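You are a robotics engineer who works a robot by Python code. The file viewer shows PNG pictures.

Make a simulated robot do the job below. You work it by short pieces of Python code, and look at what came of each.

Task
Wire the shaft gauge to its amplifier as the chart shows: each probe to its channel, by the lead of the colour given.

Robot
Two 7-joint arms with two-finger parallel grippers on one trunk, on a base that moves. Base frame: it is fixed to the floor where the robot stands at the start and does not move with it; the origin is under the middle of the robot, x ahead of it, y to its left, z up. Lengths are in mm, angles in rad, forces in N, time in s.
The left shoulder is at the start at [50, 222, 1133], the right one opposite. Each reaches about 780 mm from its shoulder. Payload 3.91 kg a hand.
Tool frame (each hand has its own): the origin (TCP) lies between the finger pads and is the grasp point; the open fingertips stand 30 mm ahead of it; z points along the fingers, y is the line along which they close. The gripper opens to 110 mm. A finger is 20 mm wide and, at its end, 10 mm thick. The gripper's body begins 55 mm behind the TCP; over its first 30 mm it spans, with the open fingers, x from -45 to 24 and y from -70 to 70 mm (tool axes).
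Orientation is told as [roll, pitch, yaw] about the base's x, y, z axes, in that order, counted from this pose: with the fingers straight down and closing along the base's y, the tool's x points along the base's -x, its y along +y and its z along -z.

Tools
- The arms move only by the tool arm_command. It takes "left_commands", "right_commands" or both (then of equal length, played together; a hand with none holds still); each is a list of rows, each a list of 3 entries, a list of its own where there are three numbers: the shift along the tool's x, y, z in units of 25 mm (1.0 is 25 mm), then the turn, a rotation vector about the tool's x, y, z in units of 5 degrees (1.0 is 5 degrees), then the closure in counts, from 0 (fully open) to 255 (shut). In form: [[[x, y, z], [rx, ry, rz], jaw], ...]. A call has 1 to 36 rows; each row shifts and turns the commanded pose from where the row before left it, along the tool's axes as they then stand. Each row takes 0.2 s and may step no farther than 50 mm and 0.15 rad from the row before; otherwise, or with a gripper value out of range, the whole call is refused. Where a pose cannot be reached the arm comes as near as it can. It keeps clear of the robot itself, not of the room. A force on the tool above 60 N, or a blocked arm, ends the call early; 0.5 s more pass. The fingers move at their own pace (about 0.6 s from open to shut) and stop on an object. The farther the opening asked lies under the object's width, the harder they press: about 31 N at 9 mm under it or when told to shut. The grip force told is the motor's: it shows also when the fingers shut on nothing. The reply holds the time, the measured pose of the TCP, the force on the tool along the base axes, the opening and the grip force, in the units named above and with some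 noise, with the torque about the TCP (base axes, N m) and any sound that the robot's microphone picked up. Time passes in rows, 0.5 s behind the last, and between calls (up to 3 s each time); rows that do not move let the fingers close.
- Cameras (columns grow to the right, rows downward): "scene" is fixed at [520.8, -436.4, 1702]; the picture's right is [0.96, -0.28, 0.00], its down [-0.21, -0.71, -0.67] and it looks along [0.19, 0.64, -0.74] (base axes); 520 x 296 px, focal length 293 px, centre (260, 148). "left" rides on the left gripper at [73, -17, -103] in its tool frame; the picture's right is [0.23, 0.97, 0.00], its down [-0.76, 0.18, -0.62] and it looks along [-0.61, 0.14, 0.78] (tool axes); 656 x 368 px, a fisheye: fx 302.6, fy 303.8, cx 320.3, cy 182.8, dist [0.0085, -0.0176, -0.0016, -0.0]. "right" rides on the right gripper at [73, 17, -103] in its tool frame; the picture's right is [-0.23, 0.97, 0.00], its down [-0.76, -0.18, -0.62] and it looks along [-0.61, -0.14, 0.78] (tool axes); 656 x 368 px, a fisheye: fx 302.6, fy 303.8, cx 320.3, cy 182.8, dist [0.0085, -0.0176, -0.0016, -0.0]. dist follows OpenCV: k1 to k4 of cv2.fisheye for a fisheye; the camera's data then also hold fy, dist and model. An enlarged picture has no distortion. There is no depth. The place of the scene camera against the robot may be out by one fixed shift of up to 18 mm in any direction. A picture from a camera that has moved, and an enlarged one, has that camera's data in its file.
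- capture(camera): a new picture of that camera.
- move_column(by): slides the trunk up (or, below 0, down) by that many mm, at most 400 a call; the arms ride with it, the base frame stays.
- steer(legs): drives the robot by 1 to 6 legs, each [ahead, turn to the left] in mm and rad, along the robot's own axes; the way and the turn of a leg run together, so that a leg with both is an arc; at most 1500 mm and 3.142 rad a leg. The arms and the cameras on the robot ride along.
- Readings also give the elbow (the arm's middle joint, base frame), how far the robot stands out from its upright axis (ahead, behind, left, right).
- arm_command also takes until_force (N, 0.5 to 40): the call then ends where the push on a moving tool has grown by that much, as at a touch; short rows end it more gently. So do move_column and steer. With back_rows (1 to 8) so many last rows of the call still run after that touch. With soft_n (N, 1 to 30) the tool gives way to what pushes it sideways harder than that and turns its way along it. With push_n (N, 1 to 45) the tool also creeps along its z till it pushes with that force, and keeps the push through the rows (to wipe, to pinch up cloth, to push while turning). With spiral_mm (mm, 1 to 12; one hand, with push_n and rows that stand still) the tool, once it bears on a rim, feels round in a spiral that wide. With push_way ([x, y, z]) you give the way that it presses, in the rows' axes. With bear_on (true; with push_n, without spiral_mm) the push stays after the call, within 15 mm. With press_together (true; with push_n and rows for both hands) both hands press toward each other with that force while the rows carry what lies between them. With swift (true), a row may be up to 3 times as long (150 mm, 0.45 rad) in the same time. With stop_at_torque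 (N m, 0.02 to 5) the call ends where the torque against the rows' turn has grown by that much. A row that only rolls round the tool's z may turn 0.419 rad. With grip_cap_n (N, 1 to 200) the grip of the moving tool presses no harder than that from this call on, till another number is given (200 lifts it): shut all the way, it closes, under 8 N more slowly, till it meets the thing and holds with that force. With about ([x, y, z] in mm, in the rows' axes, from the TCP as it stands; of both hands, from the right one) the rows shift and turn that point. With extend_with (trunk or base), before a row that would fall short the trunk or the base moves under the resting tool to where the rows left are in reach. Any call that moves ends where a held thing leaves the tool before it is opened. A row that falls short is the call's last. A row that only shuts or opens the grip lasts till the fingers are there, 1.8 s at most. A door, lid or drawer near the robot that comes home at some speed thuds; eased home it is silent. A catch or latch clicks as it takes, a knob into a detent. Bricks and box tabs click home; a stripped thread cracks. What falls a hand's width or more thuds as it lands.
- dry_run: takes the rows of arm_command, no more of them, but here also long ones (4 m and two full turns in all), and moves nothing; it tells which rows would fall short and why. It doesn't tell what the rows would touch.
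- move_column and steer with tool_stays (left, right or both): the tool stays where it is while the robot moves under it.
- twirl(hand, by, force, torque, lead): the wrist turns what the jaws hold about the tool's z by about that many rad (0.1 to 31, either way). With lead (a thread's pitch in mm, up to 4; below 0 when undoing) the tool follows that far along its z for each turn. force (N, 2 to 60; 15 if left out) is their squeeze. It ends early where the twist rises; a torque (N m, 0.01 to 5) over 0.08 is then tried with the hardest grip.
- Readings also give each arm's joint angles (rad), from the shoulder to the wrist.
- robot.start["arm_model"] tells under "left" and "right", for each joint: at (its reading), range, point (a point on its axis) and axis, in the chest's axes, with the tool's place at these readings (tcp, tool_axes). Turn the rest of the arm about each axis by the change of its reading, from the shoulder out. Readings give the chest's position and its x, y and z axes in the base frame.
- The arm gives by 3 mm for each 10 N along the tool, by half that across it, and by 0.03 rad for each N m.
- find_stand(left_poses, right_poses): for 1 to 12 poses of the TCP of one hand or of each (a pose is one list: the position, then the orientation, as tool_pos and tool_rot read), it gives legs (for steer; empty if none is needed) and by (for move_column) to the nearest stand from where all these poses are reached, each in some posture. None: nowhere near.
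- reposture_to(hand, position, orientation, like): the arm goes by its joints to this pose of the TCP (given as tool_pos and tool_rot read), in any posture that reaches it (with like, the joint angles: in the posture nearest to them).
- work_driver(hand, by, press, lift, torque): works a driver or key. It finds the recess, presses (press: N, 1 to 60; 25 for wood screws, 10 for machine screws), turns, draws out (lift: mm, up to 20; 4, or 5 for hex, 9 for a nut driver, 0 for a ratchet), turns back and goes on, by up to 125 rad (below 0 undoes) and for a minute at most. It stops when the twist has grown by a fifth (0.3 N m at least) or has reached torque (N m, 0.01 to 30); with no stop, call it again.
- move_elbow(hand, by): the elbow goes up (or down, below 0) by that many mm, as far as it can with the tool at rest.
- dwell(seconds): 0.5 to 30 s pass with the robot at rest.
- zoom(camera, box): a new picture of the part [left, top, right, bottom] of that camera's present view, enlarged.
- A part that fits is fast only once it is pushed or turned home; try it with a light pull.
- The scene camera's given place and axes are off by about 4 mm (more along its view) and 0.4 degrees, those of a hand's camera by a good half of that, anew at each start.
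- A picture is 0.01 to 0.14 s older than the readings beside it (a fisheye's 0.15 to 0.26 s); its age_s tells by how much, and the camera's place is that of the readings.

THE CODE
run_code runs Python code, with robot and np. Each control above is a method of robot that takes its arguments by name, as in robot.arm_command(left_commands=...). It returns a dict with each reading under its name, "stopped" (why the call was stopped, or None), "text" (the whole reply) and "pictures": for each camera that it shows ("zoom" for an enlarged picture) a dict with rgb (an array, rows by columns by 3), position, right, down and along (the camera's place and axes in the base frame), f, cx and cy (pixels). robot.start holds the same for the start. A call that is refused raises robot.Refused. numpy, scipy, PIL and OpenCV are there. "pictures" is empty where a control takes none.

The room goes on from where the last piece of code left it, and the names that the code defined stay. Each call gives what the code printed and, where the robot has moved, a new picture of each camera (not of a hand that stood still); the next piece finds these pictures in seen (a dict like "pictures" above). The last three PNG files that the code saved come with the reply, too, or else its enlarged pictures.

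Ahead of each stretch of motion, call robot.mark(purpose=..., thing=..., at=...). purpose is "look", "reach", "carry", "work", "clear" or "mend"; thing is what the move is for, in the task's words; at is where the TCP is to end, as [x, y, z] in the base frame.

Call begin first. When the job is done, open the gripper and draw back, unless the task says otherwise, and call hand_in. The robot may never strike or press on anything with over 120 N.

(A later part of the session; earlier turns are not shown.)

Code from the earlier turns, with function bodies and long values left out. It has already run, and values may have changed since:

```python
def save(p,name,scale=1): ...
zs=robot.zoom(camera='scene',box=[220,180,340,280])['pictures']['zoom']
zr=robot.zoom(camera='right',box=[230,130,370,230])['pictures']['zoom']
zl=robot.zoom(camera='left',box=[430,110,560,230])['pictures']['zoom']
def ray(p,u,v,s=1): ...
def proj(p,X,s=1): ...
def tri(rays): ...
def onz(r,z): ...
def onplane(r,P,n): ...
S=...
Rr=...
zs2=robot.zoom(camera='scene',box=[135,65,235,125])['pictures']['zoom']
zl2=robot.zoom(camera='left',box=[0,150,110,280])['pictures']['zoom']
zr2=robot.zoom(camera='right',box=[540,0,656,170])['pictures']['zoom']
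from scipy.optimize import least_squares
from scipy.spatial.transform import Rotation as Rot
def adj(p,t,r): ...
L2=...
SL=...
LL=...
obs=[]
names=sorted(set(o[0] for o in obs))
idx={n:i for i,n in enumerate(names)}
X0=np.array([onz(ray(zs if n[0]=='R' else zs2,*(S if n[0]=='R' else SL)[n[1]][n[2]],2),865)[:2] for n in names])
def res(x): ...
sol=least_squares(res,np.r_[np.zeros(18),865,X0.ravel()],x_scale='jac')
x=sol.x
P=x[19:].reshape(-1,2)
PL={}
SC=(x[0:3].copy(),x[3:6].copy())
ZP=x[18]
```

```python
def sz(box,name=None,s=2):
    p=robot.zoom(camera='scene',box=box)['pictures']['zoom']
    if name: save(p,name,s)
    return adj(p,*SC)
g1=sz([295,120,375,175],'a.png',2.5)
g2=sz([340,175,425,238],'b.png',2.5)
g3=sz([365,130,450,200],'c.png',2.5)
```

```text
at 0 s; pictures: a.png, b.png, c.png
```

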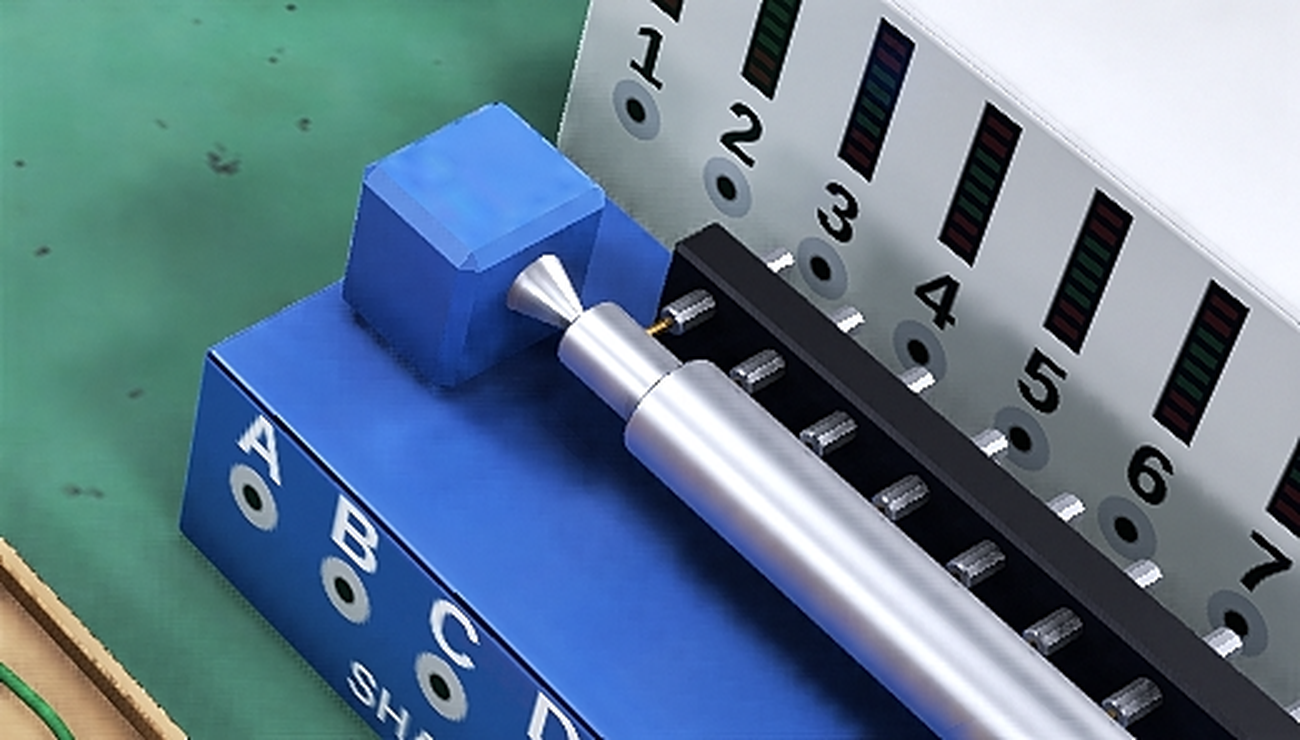

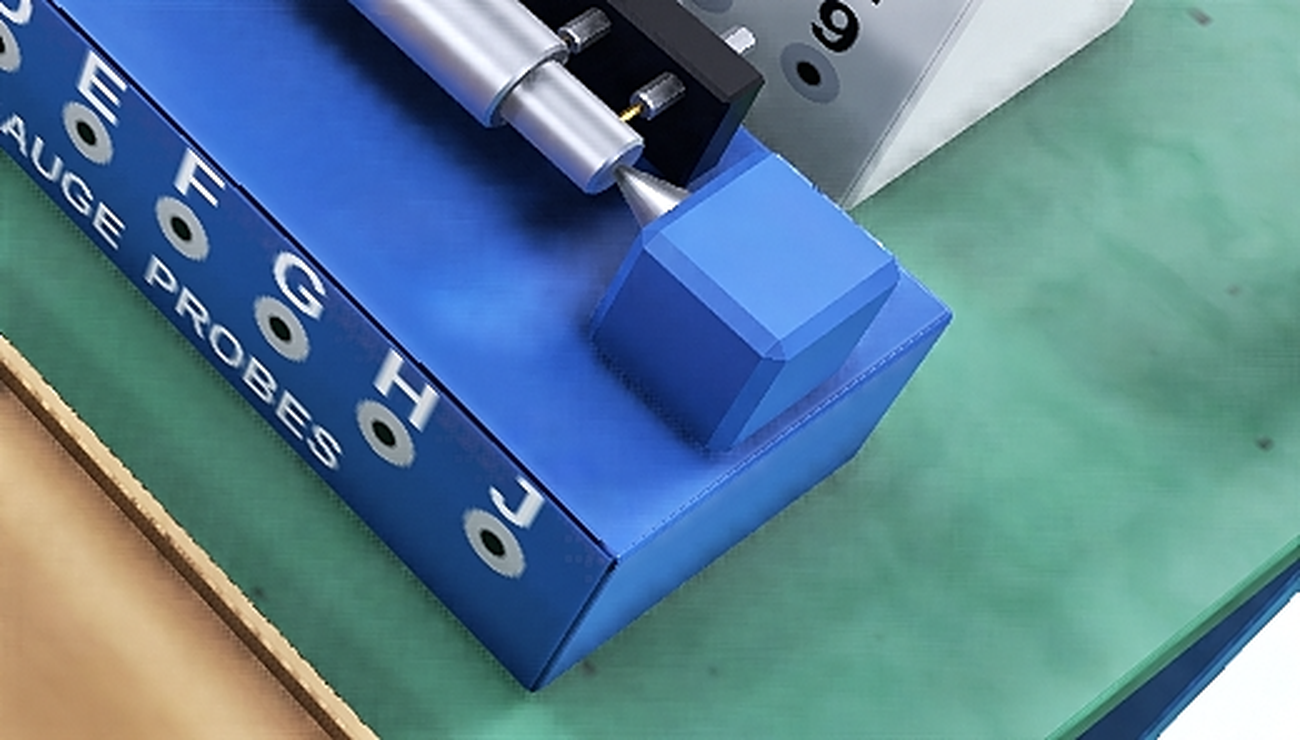

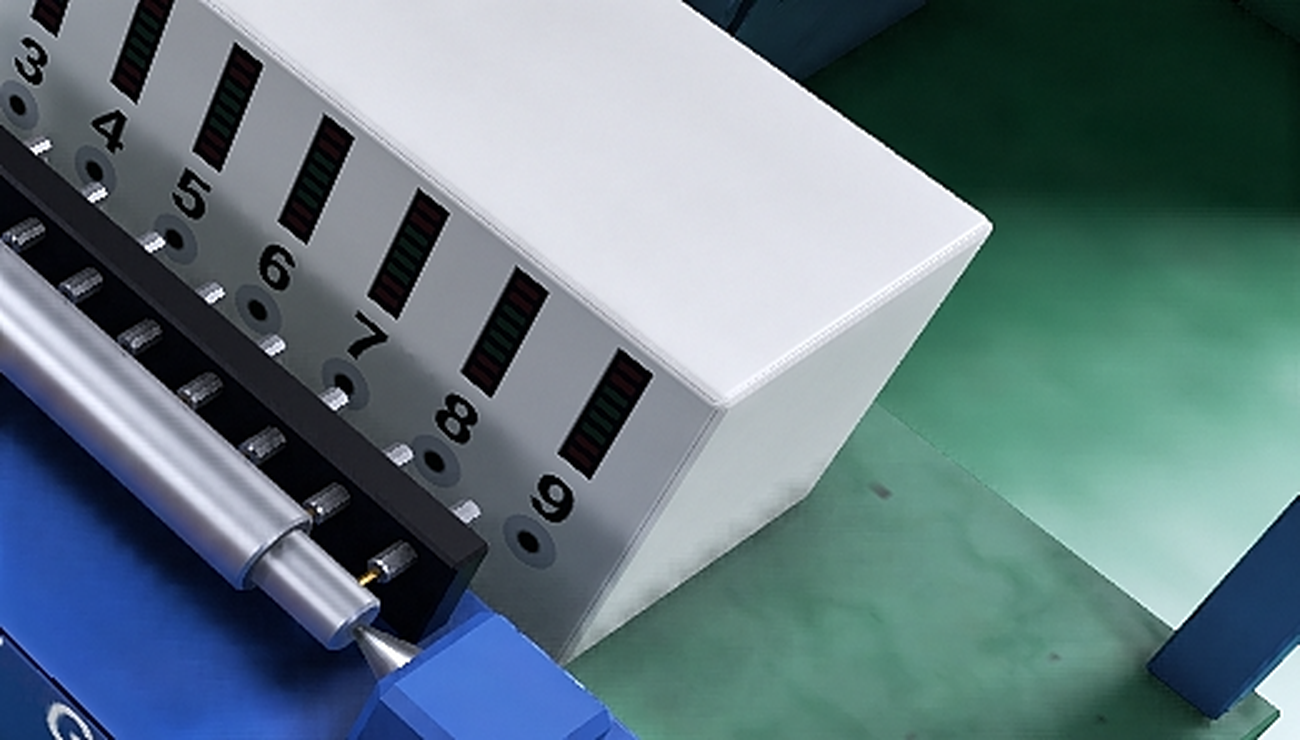

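```python
ZT=853.
k=2.5
gA=onz(ray(g1,180,530,k),ZT); gJ=onz(ray(g2,535,690,k),ZT); gB=onz(ray(g2,852,460,k),ZT)
print(gA,gJ,gB,np.linalg.norm(gA-gJ),np.linalg.norm(gB-gJ))
ang=lambda v:np.degrees(np.arctan2(v[1],v[0]))
print(ang(gA-gJ),ang(gB-gJ))
def vert(r,B):
    o,d=r; t=((B[:2]-o[:2])@d[:2])/(d[:2]@d[:2]); X=o+t*d; return X,np.linalg.norm(X[:2]-B[:2])
print(vert(ray(g1,210,352,k),gA),vert(ray(g2,615,560,k),gJ),vert(ray(g2,952,315,k),gB))
th=np.radians(ang(gA-gJ)-90); U=np.array([np.cos(th),np.sin(th),0]); V=np.array([-U[1],U[0],0])
B=lambda X:np.array([X@U,X@V,X[2] if len(X)>2 else 0])
print('th',np.degrees(th),B(gA),B(gJ),B(gB))
gs={'A':(g1,253,497),'B':(g1,345,590),'C':(g1,440,685),'E':(g2,88,133),'F':(g2,182,228),'G':(g2,281,328),'H':(g2,385,432),'J':(g2,493,542)}
for n,(p,u,v) in gs.items(): print(n,B(onplane(ray(p,u,v,k),gJ,U)))
aB=onz(ray(g3,806,495,k),ZT); aF=onz(ray(g3,562,665,k),ZT)
print('amp',B(aF),B(aB),ang(aB-aF))
t1=vert(ray(g3,722,405,k),aF);t2=vert(ray(g3,992,226,k),aB);print(B(t1[0]),t1[1],B(t2[0]),t2[1])
As={1:(g1,636,110),2:(g1,727,187),3:(g1,821,268),4:(g3,94,169),5:(g3,174,239),6:(g3,257,310),8:(g3,434,461),9:(g3,529,541)}
for n,(p,u,v) in As.items(): print(n,B(onplane(ray(p,u,v,k),aF,U)))
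# top items
ZG=vert(ray(g2,615,560,k),gJ)[0][2]
b=onz(ray(g2,708,452,k),ZG); print('block',B(b),B(vert(ray(g2,772,360,k),b)[0]),B(onz(ray(g2,592,335,k),ZG)))
zb=vert(ray(g2,772,360,k),b)[0][2]
for uv in [(897,265),(778,152),(642,238)]: print(B(onz(ray(g2,*uv,k),zb)))
b=onz(ray(g1,445,390,k),ZG); print('block',B(b),B(vert(ray(g1,470,268,k),b)[0]))
b=onz(ray(g2,685,183,k),ZG); print('bar',B(b),B(vert(ray(g2,727,102,k),b)[0]))
zb=vert(ray(g2,727,102,k),b)[0][2]; print(B(onz(ray(g2,764,78,k),zb)),B(onz(ray(g1,715,225,k),zb)))
for s in 'RL':
  for c in S: print(s,c,B(np.r_[PL[s,c][0],ZP]),B(np.r_[PL[s,c][1],ZP]))
full=adj(robot.start['pictures']['scene'],*SC)
for n,uv in dict(trayNR=(362,241),trayFL=(201,69),trayNL=(141,91),tabFR=(466,197),chart1=(284,101),chart2=(226,64),chart3=(310,84)).items(): print(n,B(onz(ray(full,*uv),ZT+(12 if 'tray' in n else 0))))
```

```text
[846.5 185.6 853. ] [ 952.8 -154.   853. ] [1071.6 -118.4  853. ] 355.76315789329925 124.08533272256716
107.37127852753896 16.64177503656234
(array([846.9, 185.4, 927. ]), np.float64(0.44429429250270414)) (array([ 952.5, -153.5,  923.7]), np.float64(0.5325407033806258)) (array([1071.4, -117.9,  927.6]), np.float64(0.5849654188038532))
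th 17.371278527538962 [863.3 -75.6 853. ] [ 863.3 -431.4  853. ] [ 987.4 -433.   853. ]
A [ 863.3 -100.5  891.9]
B [ 863.3 -138.4  891.6]
C [ 863.3 -175.9  891.6]
E [ 863.3 -252.3  890.9]
F [ 863.3 -289.9  890.6]
G [ 863.3 -327.8  890.2]
H [ 863.3 -365.7  890.3]
J [ 863.3 -403.6  889.6]
amp [1052.  -378.7  853. ] [1175.8 -379.5  853. ] 16.96989645840037
[1051.7 -377.4  988.3] 1.3664644719784012 [1175.8 -379.4  990.8] 0.15563023475987484
1 [1052.   -46.9  891. ]
2 [1052.   -84.8  890.9]
3 [1052.  -122.6  890.4]
4 [1052.  -160.   890.4]
5 [1052.  -198.2  889.4]
6 [1052.  -236.1  889. ]
8 [1052.  -312.2  888.4]
9 [1052.  -350.4  888.5]
block [ 905.9 -423.5  923.7] [ 906.2 -424.3  969.3] [ 907.8 -384.1  923.7]
[ 953.5 -423.5  969.3]
[ 955.9 -384.9  969.3]
[ 907.  -383.3  969.3]
block [ 908.9 -118.6  923.7] [ 908.4 -118.1  970.3]
bar [ 964.8 -365.8  923.7] [ 964.5 -365.   960.7]
[ 978.6 -365.2  960.7] [ 979.3 -135.6  960.7]
R orange [ 512.  -291.5  866.3] [ 512.5 -224.6  866.3]
R blue [ 545.5 -336.2  866.3] [ 546.  -269.3  866.3]
R black [ 579.4 -291.5  866.3] [ 580.1 -224.8  866.3]
R white [ 613.2 -336.3  866.3] [ 614.  -270.2  866.3]
R red [ 646.9 -291.5  866.3] [ 647.7 -225.2  866.3]
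R grey [ 680.8 -336.   866.3] [ 682.2 -271.8  866.3]
R purple [ 714.9 -291.5  866.3] [ 716.  -225.   866.3]
R yellow [ 748.5 -336.   866.3] [ 749.8 -270.4  866.3]
R green [ 783.1 -291.8  866.3] [ 784.1 -226.2  866.3]
L orange [514.2 565.  866.3] [513.8 497.1 866.3]
L blue [547.9 519.8 866.3] [547.3 452.4 866.3]
L black [581.9 564.7 866.3] [581.5 496.9 866.3]
L white [615.9 519.6 866.3] [614.4 452.8 866.3]
L red [649.9 564.6 866.3] [649.4 498.7 866.3]
L grey [683.5 519.  866.3] [682.6 454.9 866.3]
L purple [718.1 564.3 866.3] [716.9 498.6 866.3]
L yellow [751.8 519.1 866.3] [750.5 453.8 866.3]
L green [786.2 564.2 866.3] [785.1 498.  866.3]
trayNR [ 811.9 -431.8  865. ]
trayFL [811.  655.7 865. ]
trayNL [500.1 646.  865. ]
tabFR [1226.7 -514.   853. ]
chart1 [1018.   233.1  853. ]
chart2 [946.6 643.1 853. ]
chart3 [1199.1  266.9  853. ]
at 0 s; pictures: none, as the robot has not moved
```

```python
w1=sz([340,120,520,296],'a.png',2.2)
w2=sz([330,0,520,150],'b.png',2.2)
w3=sz([0,130,290,296],'c.png',2.2)
```

```text
at 0 s; pictures: a.png, b.png, c.png
```

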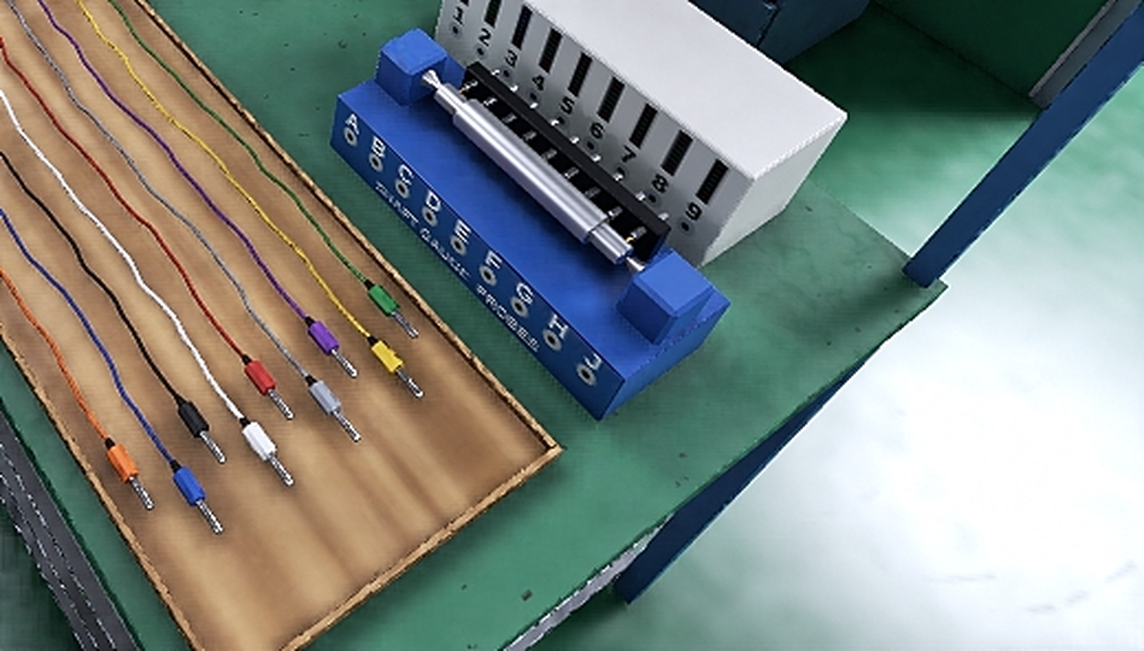

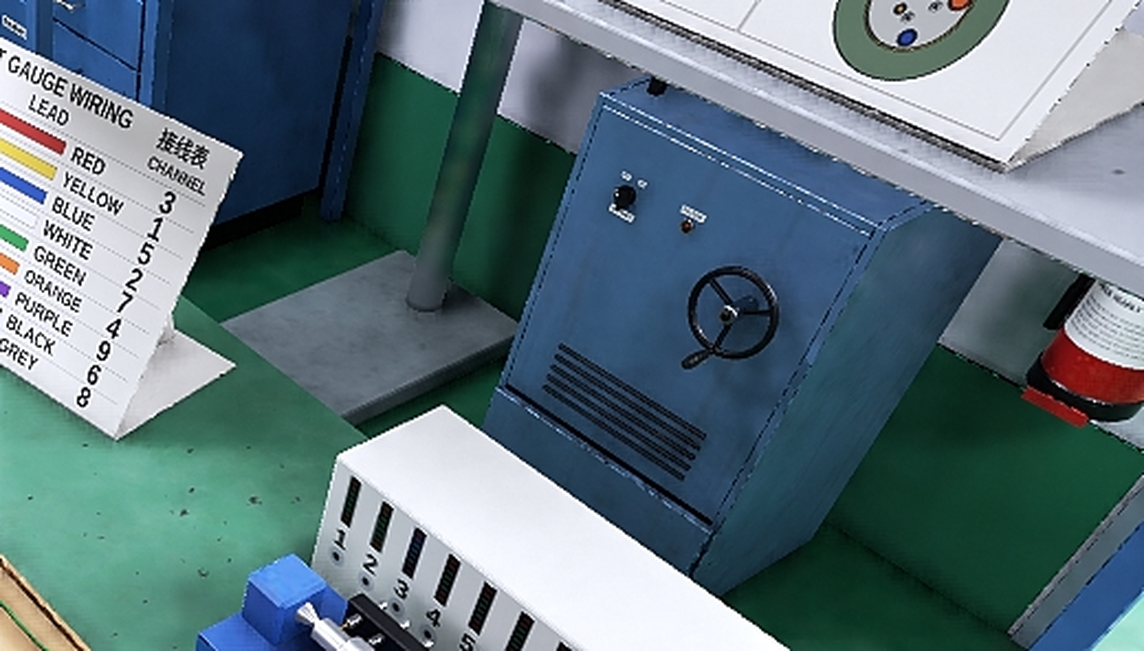

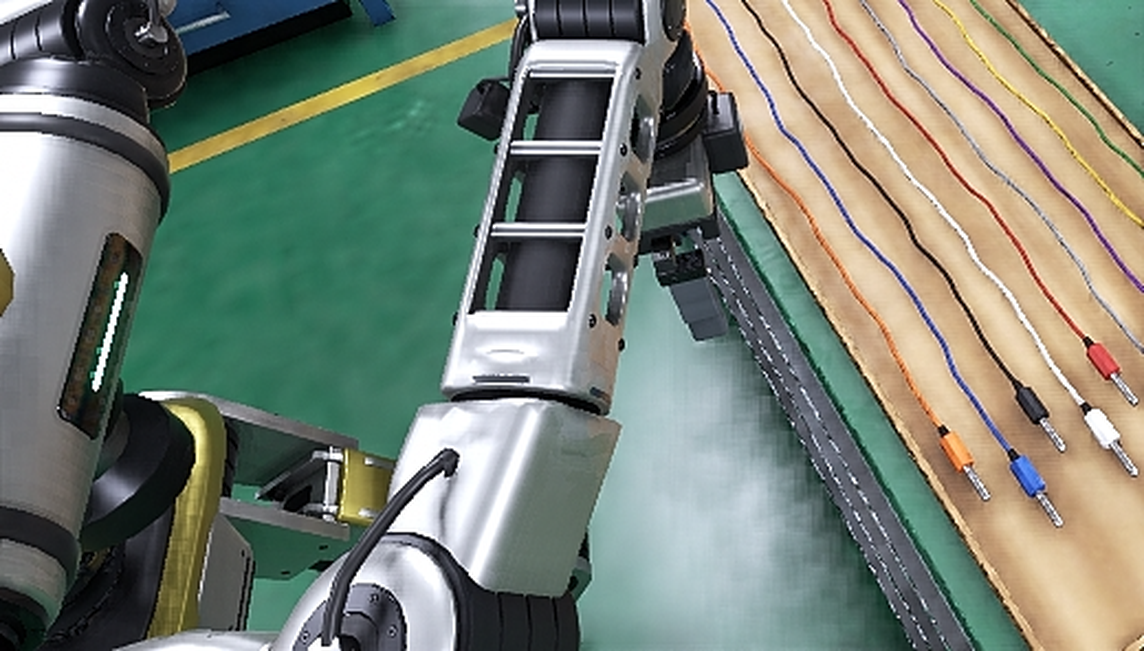

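```python
w2=sz([390,0,520,74],'a.png',2.2)
def W(u,v,z): return U*u+V*v+np.array([0,0,z])
R0=np.diag([-1.,1,-1])
def rpy2R(r): return Rot.from_euler('xyz',r).as_matrix()@R0
def R2rpy(R): return Rot.from_matrix(R@R0.T).as_euler('xyz')
def Rb(yaw,tilt):
    # tool tilted so that the fingers point forward by 'tilt' deg, heading yaw deg from bench u
    return Rot.from_euler('z',th+np.radians(yaw)).as_matrix()@Rot.from_euler('y',-np.radians(tilt)).as_matrix()@R0
print(Rb(0,30)[:,2],R2rpy(Rb(0,30)))
for t in (0,20,45):
  for nm,ps in dict(gauge=[(830,-100),(830,-404)],amp=[(1025,-47),(1025,-350)]).items():
    r=robot.find_stand(right_poses=[list(W(u,v,910))+list(R2rpy(Rb(0,t))) for u,v in ps])
    print(t,nm,r['text'])
for n,uv in dict(leg=(627,602)).items(): print(n,B(onz(ray(w1,*uv,2.2),0)))
for uv in [(945,287),(905,272),(922,288),(800,410),(470,640)]: print(B(onz(ray(w1,*uv,2.2),ZT)))
```

```text
[ 0.5  0.1 -0.9] [ 0.  -0.5  0.3]
0 gauge legs: [[0.0, -0.785], [318.2, 0.0], [0.0, 2.356]]
by: 0.0
0 amp legs: None
by: None
20 gauge legs: [[150.0, 0.0], [0.0, 1.047]]
by: 0.0
20 amp legs: None
by: None
45 gauge legs: [[0.0, 0.464], [167.7, 0.0], [0.0, 0.059]]
by: -100.0
45 amp legs: None
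by: None
leg [1193.2 -506.1    0. ]
[1225.2 -515.6  853. ]
[1209.7 -486.   853. ]
[1206.8 -504.7  853. ]
[1011.  -517.6  853. ]
[ 655.4 -496.9  853. ]
at 0 s; pictures: scene, a.png
```

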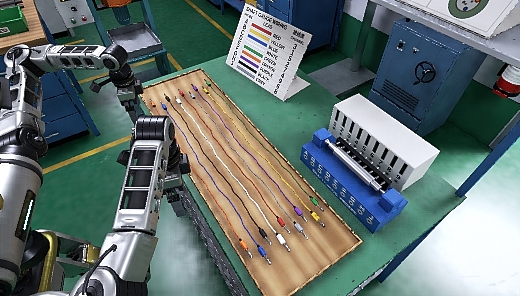

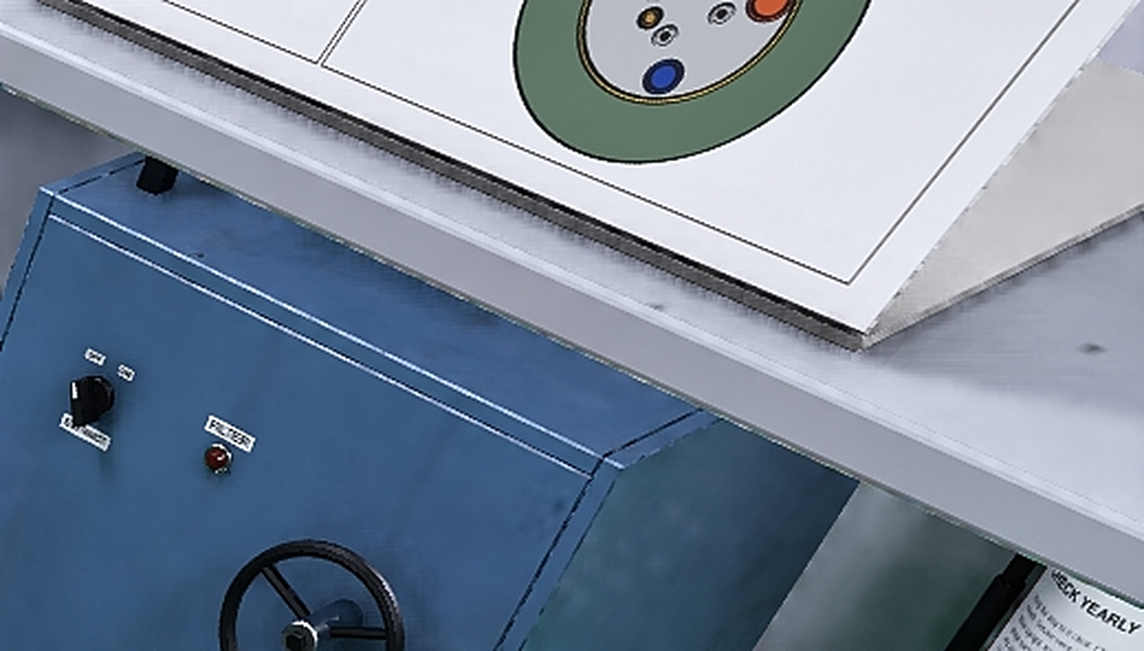

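```python
def stand_of(legs,start=(0.6,-1.9,0.)):
    x_,y_,h=start
    for a,t in legs:
        if abs(t)<1e-9: x_+=a*np.cos(h); y_+=a*np.sin(h)
        else:
            x_+=a/t*(np.sin(h+t)-np.sin(h)); y_+=-a/t*(np.cos(h+t)-np.cos(h))
        h+=t
    b=B(np.array([x_,y_,0])); return round(b[0]),round(b[1]),round(np.degrees(h-th))
import time
for t in (20,50,80):
  for (u,v) in [(850,0),(900,0),(950,0),(1000,0),(1025,-47),(1025,-200),(1025,-350)]:
    t0=time.time()
    r=robot.find_stand(right_poses=[list(W(u,v,920))+list(R2rpy(Rb(0,t)))])
    print(t,(u,v),stand_of(r['legs']) if r['legs'] is not None else None,r['by'],round(time.time()-t0,1))
for uv in [(0,85),(1143,600)]:
    r=ray(w2,*uv,2.2); print([B(onz(r,z)) for z in (1200,1250,1300,1350)])
print(B(full['position']))
```

```text
20 (850, 0) (166, 25, 43) 0.0 0.7
20 (900, 0) (143, -47, 73) 0.0 0.7
20 (950, 0) (166, 25, 73) 0.0 0.7
20 (1000, 0) (166, 25, 73) 0.0 0.8
20 (1025, -47) None None 0.7
20 (1025, -200) None None 0.7
20 (1025, -350) (774, -794, 73) 0.0 0.7
50 (850, 0) (139, 191, 13) -100.0 0.8
50 (900, 0) (143, -47, 43) 0.0 0.8
50 (950, 0) (166, 25, 43) 0.0 0.7
50 (1000, 0) (166, 25, 73) 0.0 0.8
50 (1025, -47) (166, 25, 73) -100.0 0.7
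50 (1025, -200) (166, 25, 43) -100.0 0.8
50 (1025, -350) (148, -284, 73) -100.0 0.8
80 (850, 0) (166, 25, 13) 0.0 0.8
80 (900, 0) (161, 262, 13) -100.0 0.9
80 (950, 0) (166, 25, 43) 0.0 0.9
80 (1000, 0) (166, 25, 43) -200.0 0.9
80 (1025, -47) (166, 25, 73) -100.0 0.8
80 (1025, -200) (166, 25, 43) -200.0 0.8
80 (1025, -350) (148, -284, 73) -100.0 0.7
[array([1434.2,  124.8, 1200. ]), array([1326.3,   54.8, 1250. ]), array([1218.3,  -15.2, 1300. ]), array([1110.3,  -85.2, 1350. ])]
[array([1433.6, -368.2, 1200. ]), array([1325.7, -389.1, 1250. ]), array([1217.8, -410. , 1300. ]), array([1109.9, -430.9, 1350. ])]
[ 351.  -577.7 1701.7]
at 0 s; pictures: scene
```

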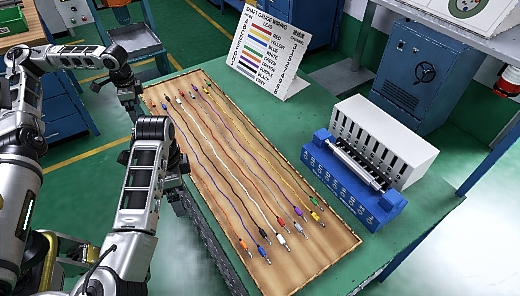

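```python
zr3=robot.zoom(camera='right',box=[40,60,260,330])['pictures']['zoom']; save(zr3,'a.png',1.5)
h1=sz([150,150,215,225],'b.png',2.2)
h2=sz([90,50,160,125],'c.png',2.2)
pr=robot.start['pictures']['right']
for uv in [(100,180),(130,215),(60,235),(50,170),(155,190),(60,100),(20,200),(150,20)]:
    print(uv,B(onz(ray(pr,*uv),0)))
```

```text
(100, 180) [  460.4 -1758.      0. ]
(130, 215) [  772.3 -1807.1     0. ]
(60, 235) [  521.4 -2848.3     0. ]
(50, 170) [  133.3 -2135.7     0. ]
(155, 190) [  733.9 -1442.6     0. ]
(60, 100) [  -65.3 -1536.      0. ]
(20, 200) [    5.9 -2953.2     0. ]
(150, 20) [  56.6 -759.4    0. ]
at 0 s; pictures: a.png, b.png, c.png
```

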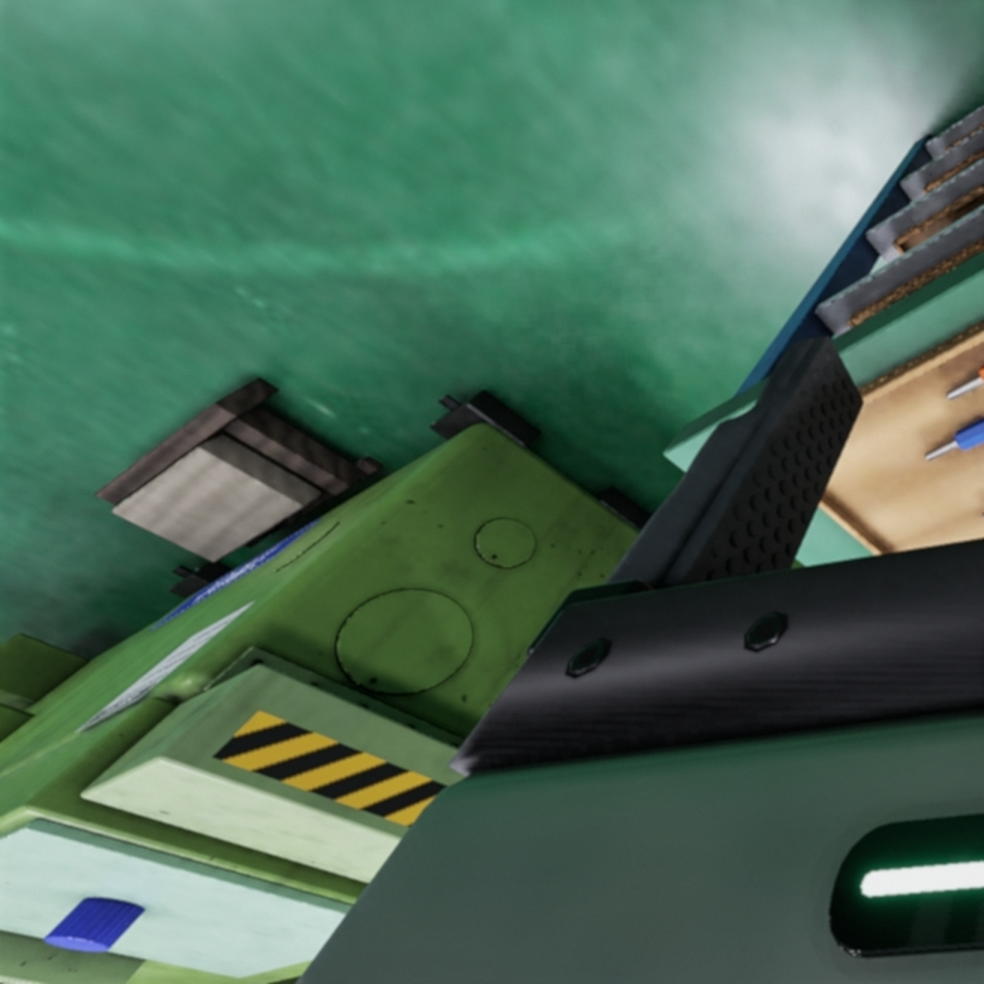

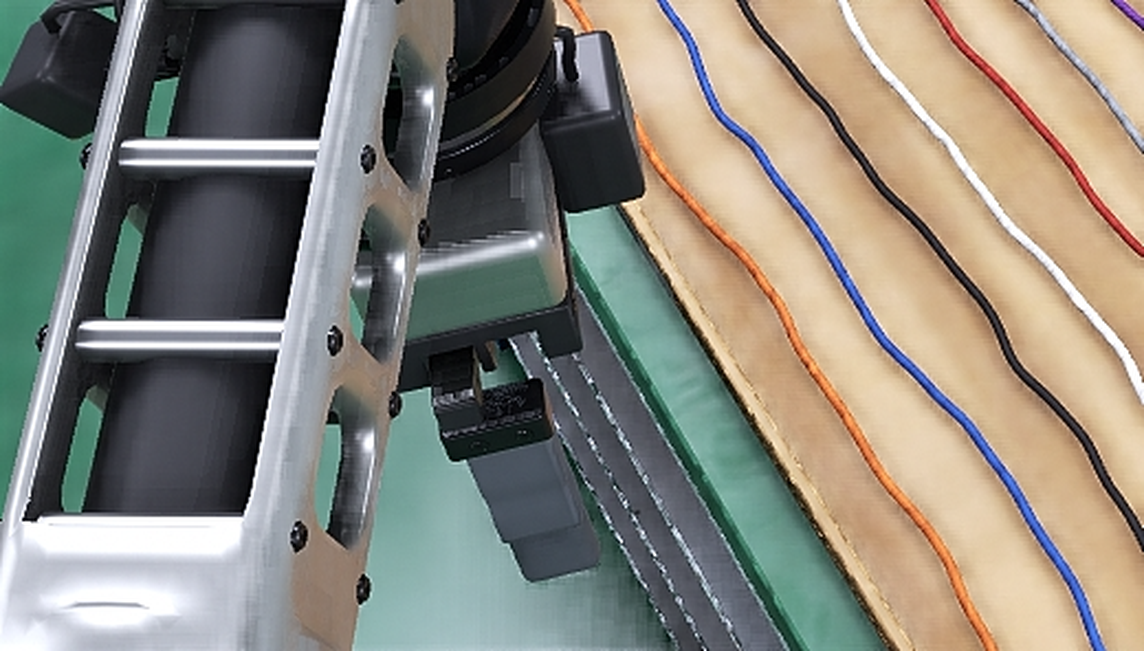

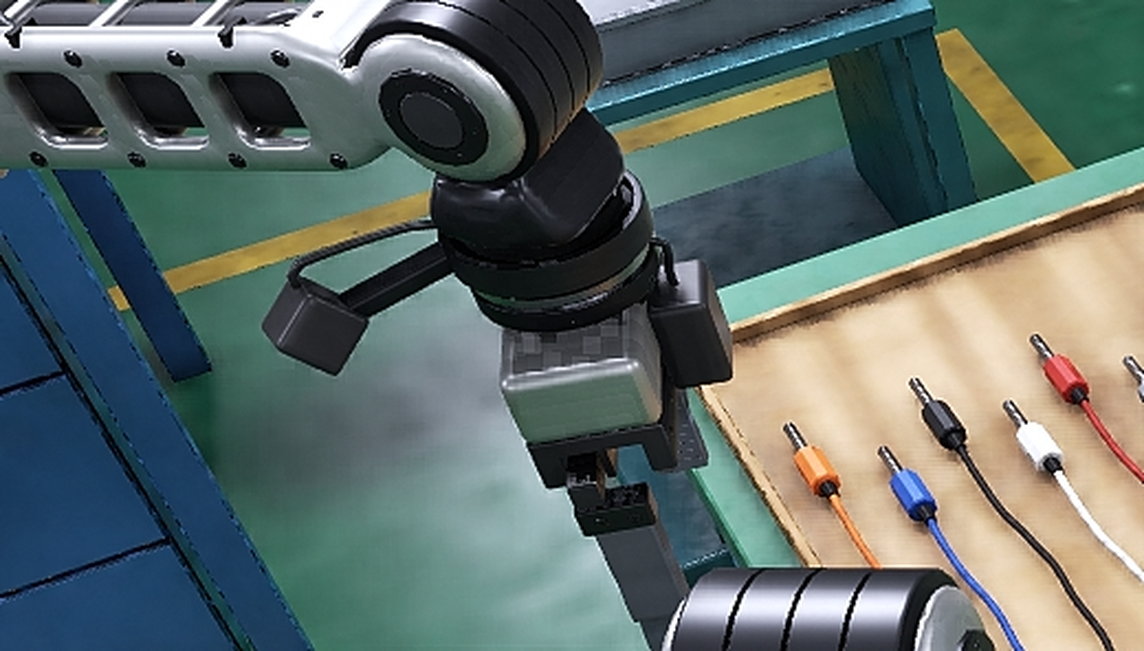

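```python
AM=robot.start['arm_model']
def fk(hand,q,full=False):
    m=AM[hand]; R=np.eye(3); t=np.zeros(3); pts=[]; axs=[]
    for i in range(7):
        a=np.array(m['axis'][i],float); a/=np.linalg.norm(a); p=np.array(m['point'][i])
        pts.append(R@p+t); axs.append(R@a)
        Ri=Rot.from_rotvec(a*(q[i]-m['at'][i])).as_matrix()
        t=t+R@(p-Ri@p); R=R@Ri
    P=R@np.array(m['tcp'])+t; Rt=R@np.array(m['tool_axes']).T
    return (P,Rt,np.array(pts),np.array(axs)) if full else (P,Rt)
def ik(hand,P,R,q0,it=80,mar=0.08):
    rg=np.array(AM[hand]['range']); q=np.array(q0,float); mid=rg.mean(1); half=(rg[:,1]-rg[:,0])/2
    for k in range(it):
        p,Rt,pts,axs=fk(hand,q,True)
        e=np.r_[(P-p)/300,Rot.from_matrix(R@Rt.T).as_rotvec()]
        J=np.r_[np.cross(axs,p-pts).T/300,axs.T]
        Ji=J.T@np.linalg.inv(J@J.T+1e-3*np.eye(6))
        g=-0.15*((q-mid)/half)**5 if k<it-15 else np.zeros(7)
        dq=Ji@e+(np.eye(7)-Ji@J)@g
        dq*=min(1,0.3/max(abs(dq).max(),1e-9))
        q=np.clip(q+dq,rg[:,0]+mar,rg[:,1]-mar)
    p,Rt,pts,axs=fk(hand,q,True)
    return q,np.linalg.norm(P-p),np.linalg.norm(Rot.from_matrix(R@Rt.T).as_rotvec()),pts
def tochest(st,P,R):
    u0,v0,h,zc=st; Rc=Rot.from_euler('z',th+np.radians(h)).as_matrix(); c=W(u0,v0,zc)
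    return Rc.T@(P-c),Rc.T@R,Rc,c
q0=np.array(AM['left']['at'])
p,Rt,pts,axs=fk('left',q0,True); print(np.linalg.norm(pts[3]-pts[1]),np.linalg.norm(pts[5]-pts[3]))
d=[]
for e in np.linspace(0.035,1,6):
    q=q0.copy();q[3]=e; pts=fk('left',q,True)[2]; d.append((round(e,2),round(np.linalg.norm(pts[5]-pts[1]))))
print(d)
T=[('g',(783,-245,893),-90,18),('o',(512,-245,893),-90,18),('b',(546,-290,893),-90,18),('y',(749,-290,893),-90,18),('s1',(1020,-47,917),0,18),('s1up',(985,-47,1020),0,18),('s5',(1020,-198,917),0,18),('s9',(1020,-350,917),0,18),('push',(1005,-253,930),0,0)]
for st in [(800,-820,0,1133),(850,-820,0,1133),(850,-820,20,1133),(900,-820,20,1133),(900,-820,35,1133)]:
    print(st)
    for n,p,yaw,tl in T:
        P,R,Rc,c=tochest(st,W(*p),Rb(yaw,tl))
        q,e,er,pts=ik('left',P,R,q0)
        print('  ',n,np.round(q,2).tolist(),round(e,1),round(er,2),'elbow',B(Rc@pts[3]+c))
```

```text
298.25234282399197 288.6892793298705
[(np.float64(0.04), 586), (np.float64(0.23), 586), (np.float64(0.42), 581), (np.float64(0.61), 570), (np.float64(0.81), 554), (np.float64(1.0), 533)]
(800, -820, 0, 1133)
   g [1.28, 2.49, -1.82, 1.68, 1.97, -1.38, -2.52] 2.2 0.01 elbow [ 633.9 -400.9 1192. ]
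   o [1.42, 2.49, -1.98, 1.13, 1.86, -1.52, -2.92] 124.5 0.13 elbow [ 626.7 -401.7 1158.2]
   b [1.13, 2.49, -2.2, 1.47, 2.14, -1.21, -2.92] 105.0 0.16 elbow [ 640.3 -403.5 1218. ]
   y [0.88, 2.49, -1.94, 1.85, 2.27, -1.03, -2.73] 21.0 0.07 elbow [ 672.1 -401.5 1270. ]
   s1 [1.29, 1.71, -1.59, 0.71, 2.1, -1.25, -1.09] 0.0 0.0 elbow [ 829.  -300.3 1138.8]
   s1up [1.15, 1.82, -1.09, 0.74, 1.86, -1.54, -1.04] 0.0 0.0 elbow [ 802.  -305.1 1164.7]
   s5 [1.24, 2.12, -1.56, 1.7, 1.87, -1.0, -0.51] 0.0 0.0 elbow [ 719.3 -333.5 1178.1]
   s9 [0.99, 2.26, -1.44, 2.31, 1.6, -0.77, 0.07] 0.0 0.0 elbow [ 705.  -356.1 1230.6]
   push [0.92, 2.11, -1.29, 1.88, 1.8, -1.2, -0.22] 0.0 0.0 elbow [ 745.8 -332.1 1219.7]
(850, -820, 0, 1133)
   g [1.13, 2.49, -1.91, 1.63, 2.11, -1.27, -2.72] 16.5 0.05 elbow [ 694.  -401.3 1221.9]
   o [1.56, 2.49, -1.87, 0.83, 1.69, -1.64, -2.92] 121.4 0.34 elbow [ 675.8 -401.1 1130.4]
   b [1.23, 2.49, -2.2, 1.34, 2.06, -1.28, -2.92] 136.4 0.17 elbow [ 683.5 -403.4 1198.4]
   y [0.82, 2.49, -2.07, 1.78, 2.39, -0.99, -2.92] 25.7 0.06 elbow [ 728.5 -402.3 1279.1]
   s1 [1.58, 1.85, -1.74, 0.8, 1.97, -1.3, -1.11] 0.0 0.0 elbow [ 837.8 -306.1 1129.3]
   s1up [1.28, 1.93, -1.22, 0.79, 1.87, -1.56, -1.1] 0.0 0.0 elbow [ 818.8 -312.5 1164.2]
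   s5 [1.32, 2.26, -1.63, 1.75, 1.87, -1.03, -0.6] 0.0 0.0 elbow [ 731.4 -355.2 1174. ]
   s9 [1.02, 2.44, -1.56, 2.37, 1.66, -0.71, -0.11] 0.0 0.0 elbow [ 717.2 -391.2 1246.3]
   push [1.03, 2.25, -1.42, 1.96, 1.79, -1.19, -0.31] 0.0 0.0 elbow [ 755.2 -353.5 1224.2]
(850, -820, 20, 1133)
   g [1.21, 2.12, -1.63, 1.71, 1.94, -1.41, -2.42] 0.0 0.0 elbow [ 609.  -390.  1181.2]
   o [1.61, 2.42, -1.77, 1.14, 1.6, -1.71, -2.92] 0.1 0.29 elbow [ 550.8 -468.3 1121.7]
   b [1.42, 2.49, -1.83, 1.49, 1.77, -1.55, -2.92] 30.0 0.05 elbow [ 544.9 -485.1 1162. ]
   y [1.21, 2.29, -1.69, 1.89, 1.91, -1.36, -2.43] 0.0 0.0 elbow [ 579.5 -430.6 1195.7]
   s1 [0.99, 1.23, -0.66, 0.67, 1.44, -1.47, -1.01] 0.0 0.0 elbow [ 822.3 -299.8 1084.8]
   s1up [1.33, 1.34, -0.83, 0.73, 1.41, -1.69, -0.99] 0.0 0.0 elbow [ 801.3 -296.6 1126.7]
   s5 [0.68, 1.74, -0.92, 1.68, 1.81, -1.03, -0.43] 0.0 0.0 elbow [ 708.8 -319.8 1166.7]
   s9 [0.61, 1.87, -0.91, 2.27, 1.54, -0.89, 0.16] 0.0 0.0 elbow [ 691.9 -333.8 1200.3]
   push [0.24, 1.73, -0.41, 1.84, 1.68, -1.37, -0.15] 0.0 0.0 elbow [ 728.2 -313.8 1175.4]
(900, -820, 20, 1133)
   g [1.27, 2.22, -1.7, 1.68, 1.91, -1.44, -2.55] 0.0 0.0 elbow [ 638.4 -413.  1178.6]
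   o [1.61, 2.37, -1.79, 0.89, 1.59, -1.7, -2.92] 0.2 0.49 elbow [ 607.5 -454.9 1120.1]
   b [1.52, 2.49, -1.81, 1.31, 1.67, -1.64, -2.92] 40.1 0.19 elbow [ 593.3 -485.6 1140.6]
   y [1.24, 2.39, -1.75, 1.84, 1.9, -1.38, -2.58] 0.0 0.0 elbow [ 614.5 -455.5 1196.1]
   s1 [0.8, 1.4, -0.68, 0.79, 1.66, -1.41, -1.03] 0.0 0.0 elbow [ 824.6 -301.4 1099.7]
   s1up [1.1, 1.47, -0.67, 0.81, 1.51, -1.69, -1.02] 0.0 0.0 elbow [ 811.6 -301.9 1128.2]
   s5 [0.92, 1.87, -1.22, 1.74, 1.87, -0.99, -0.54] 0.0 0.0 elbow [ 723.6 -339.3 1181. ]
   s9 [0.82, 2.05, -1.19, 2.35, 1.58, -0.82, 0.02] 0.0 0.0 elbow [ 700.  -365.6 1219.6]
   push [0.56, 1.9, -0.84, 1.93, 1.75, -1.25, -0.23] 0.0 0.0 elbow [ 742.8 -335.6 1208.4]
(900, -820, 35, 1133)
   g [0.89, 1.84, -1.27, 1.64, 1.94, -1.43, -2.43] 0.0 0.0 elbow [ 610.9 -394.6 1175.4]
   o [1.62, 2.1, -1.8, 1.08, 1.61, -1.71, -2.92] 0.1 0.29 elbow [ 550.9 -468.3 1121.5]
   b [1.5, 2.26, -1.77, 1.44, 1.69, -1.64, -2.92] 0.0 0.1 elbow [ 531.9 -511.5 1141.6]
   y [1.04, 2.01, -1.46, 1.83, 1.92, -1.38, -2.44] 0.0 0.0 elbow [ 579.1 -433.8 1189.6]
   s1 [-1.07, 2.28, 0.4, 0.58, 2.78, -1.16, -1.26] 114.0 0.21 elbow [ 837.9 -322.9 1212.5]
   s1up [-1.07, 2.22, 0.63, 0.51, 2.49, -1.42, -1.19] 27.4 0.06 elbow [ 823.  -321.  1208.9]
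   s5 [-0.73, 1.94, 0.35, 1.59, 2.04, -0.89, -0.55] 0.0 0.0 elbow [ 729.9 -332.5 1206.1]
   s9 [0.37, 1.44, -0.45, 2.2, 1.41, -1.27, 0.08] 0.0 0.0 elbow [ 672.6 -349.  1096.1]
   push [-0.68, 2.07, 0.35, 1.76, 1.91, -1.13, -0.25] 0.0 0.0 elbow [ 753.9 -335.8 1236.1]
at 0 s; pictures: none, as the robot has not moved
```

```python
seeds=[np.array([1.2,1.8,-1.5,1.4,1.9,-1.3,-1.5]),np.array([1.4,1.3,-1.2,0.8,1.6,-1.4,-1.0])]
def feas(st,p,R,hand='left',seeds=seeds):
    P,R,Rc,c=tochest(st,W(*p),R); best=None
    for s in seeds:
        q,e,er,pts=ik(hand,P,R,s,it=45)
        if e<1 and er<0.01: return q
    return None
lanes=dict(orange=(512,-247),blue=(546,-292),black=(580,-247),white=(613,-292),red=(647,-247),grey=(681,-292),purple=(715,-247),yellow=(749,-292),green=(783,-247))
for h in (0,20,40):
  for u0 in (600,680,760,840):
    st=(u0,-820,h,1110)
    a=''.join(c[:2]+' ' if feas(st,(*p,893),Rb(-90,18)) is not None else '-- ' for c,p in lanes.items())
    b=''.join(str(i+1) if feas(st,(1022,-47-38*i,917),Rb(0,18)) is not None else '-' for i in range(9))
    print(st,a,b)
```

```text
(600, -820, 0, 1110) -- -- -- -- re gr pu ye gr  --3456789
(680, -820, 0, 1110) -- -- -- -- -- -- pu ye gr  -23456789
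(760, -820, 0, 1110) -- -- -- -- -- -- -- -- gr  123456789
(840, -820, 0, 1110) -- -- -- -- -- -- -- -- --  123456789
(600, -820, 20, 1110) or bl bl wh re gr pu ye gr  ---456789
(680, -820, 20, 1110) or bl bl wh re gr pu ye gr  --3456789
(760, -820, 20, 1110) or -- bl wh re gr pu ye gr  -23456789
(840, -820, 20, 1110) -- -- -- -- re gr pu ye gr  123456789
(600, -820, 40, 1110) or bl bl wh re gr pu ye gr  ------789
(680, -820, 40, 1110) or bl bl wh re gr pu ye gr  ----56789
(760, -820, 40, 1110) or bl bl wh re gr pu ye gr  --3456789
(840, -820, 40, 1110) -- bl bl wh re gr pu ye gr  -23456789
at 0 s; pictures: none, as the robot has not moved
```

```python
def simlegs(legs,st):
    x_,y_,h=st; out=[]
    for a,t in legs:
        for k in range(10):
            h2=h+t/10; x_+=a/10*np.cos((h+h2)/2); y_+=a/10*np.sin((h+h2)/2); h=h2; out.append((x_,y_,h))
    return np.array(out)
def bench_st(r):
    x_,y_,h=r['robot x, y, heading']; b=B(np.array([x_,y_,0])); return np.array([b[0],b[1],h-th])
st0=bench_st(robot.start)
def mk(p): return [[110,p[0]],[p[1],0],[p[2],np.radians(0)-st0[2]-p[0]]]
f=lambda p:np.r_[simlegs(mk(p),st0)[-1,:2]-[500,-860],(p[2]/(0-st0[2]-p[0])-345)]
s=least_squares(f,[-1.05,550,450]); legs=mk(s.x); print(legs)
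path=simlegs(legs,st0); print(np.hypot(path[:,0]-475,path[:,1]+514).min(), path[-1], path[path[:,1]>-514][:,0].max())
robot.mark(purpose='reach',thing='shaft gauge and amplifier',at=list(W(816,-450,1050)))
last=robot.steer(legs=[[float(a),float(b)] for a,b in legs]); print(last['text']); print(bench_st(last))
```

```text
[[110, np.float64(-1.086404000923785)], [np.float64(504.794653461528), 0], [np.float64(479.4085522460647), np.float64(1.3895900065103324)]]
320.85961802828393 [ 500. -860.    0.] 142.1810546290612
time: 9.1
left_tool_pos: [937.8, -204.4, 1051.1]
left_tool_rot: [0.0, 0.0, 0.28]
left_wrist_force: [-0.1, 1.2, 0.7]
left_wrist_torque: [-0.01, -0.03, 0.0]
left_finger_gap: 109.7
left_grip_force: 0.0
left_joint angles: [0.312, 1.831, -0.093, 2.035, 1.895, -1.658, 0.426]
left_elbow: [651.7, -180.1, 1208.6]
right_tool_pos: [1159.4, -567.2, 1113.1]
right_tool_rot: [-0.001, -0.001, 0.279]
right_wrist_force: [0.2, 0.6, -0.6]
right_wrist_torque: [-0.01, 0.01, 0.02]
right_finger_gap: 110.1
right_grip_force: 0.1
right_joint angles: [1.888, 0.204, -1.428, 1.431, -1.285, 1.812, -1.857]
right_elbow: [1137.2, -849.8, 1231.0]
trunk travel left (down, up): [-375.0, 107.0]
robot x, y, heading: [751.7, -684.6, 0.276]
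stands out: [472.0, 293.0, 578.0, 325.0]
chest position: [749.4, -684.4, 1133.1]
chest axes: [[0.961, 0.2764, 0.0002], [-0.2764, 0.961, 0.0], [-0.0002, 0.0, 1.0]]
cut short: leg 3
[ 513.  -877.8   -0. ]
at 9 s; pictures: scene, right, left
```

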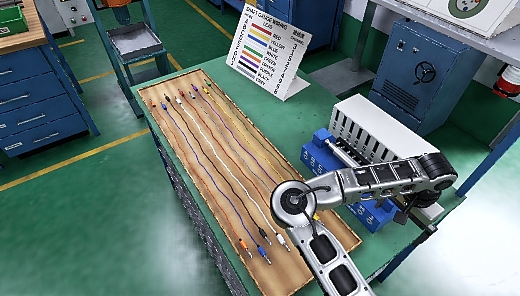

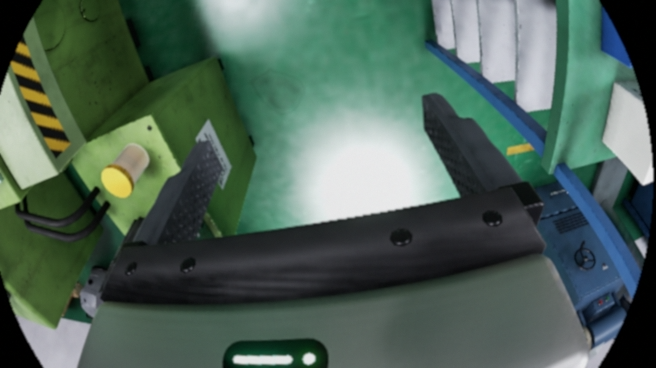

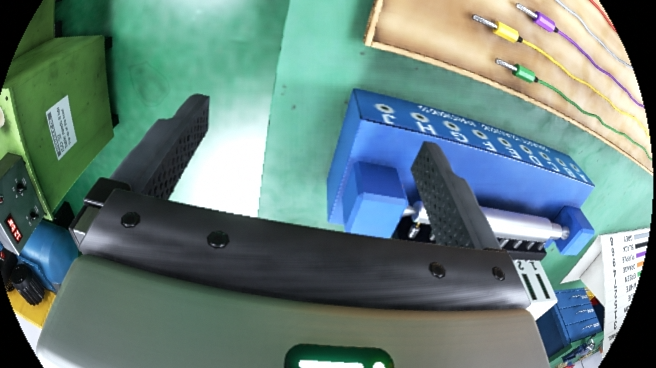

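```python
print(last['stopped'])
def hz(cam,box,name=None,s=1.5):
    p=robot.zoom(camera=cam,box=box)['pictures']['zoom']
    if name: save(p,name,s)
    return p
r1=hz('right',[570,10,656,190],'a.png')
l1=hz('left',[320,75,490,245],'b.png')
l2=hz('left',[480,170,620,320],'c.png')
```

```text
None
at 9 s; pictures: a.png, b.png, c.png
```

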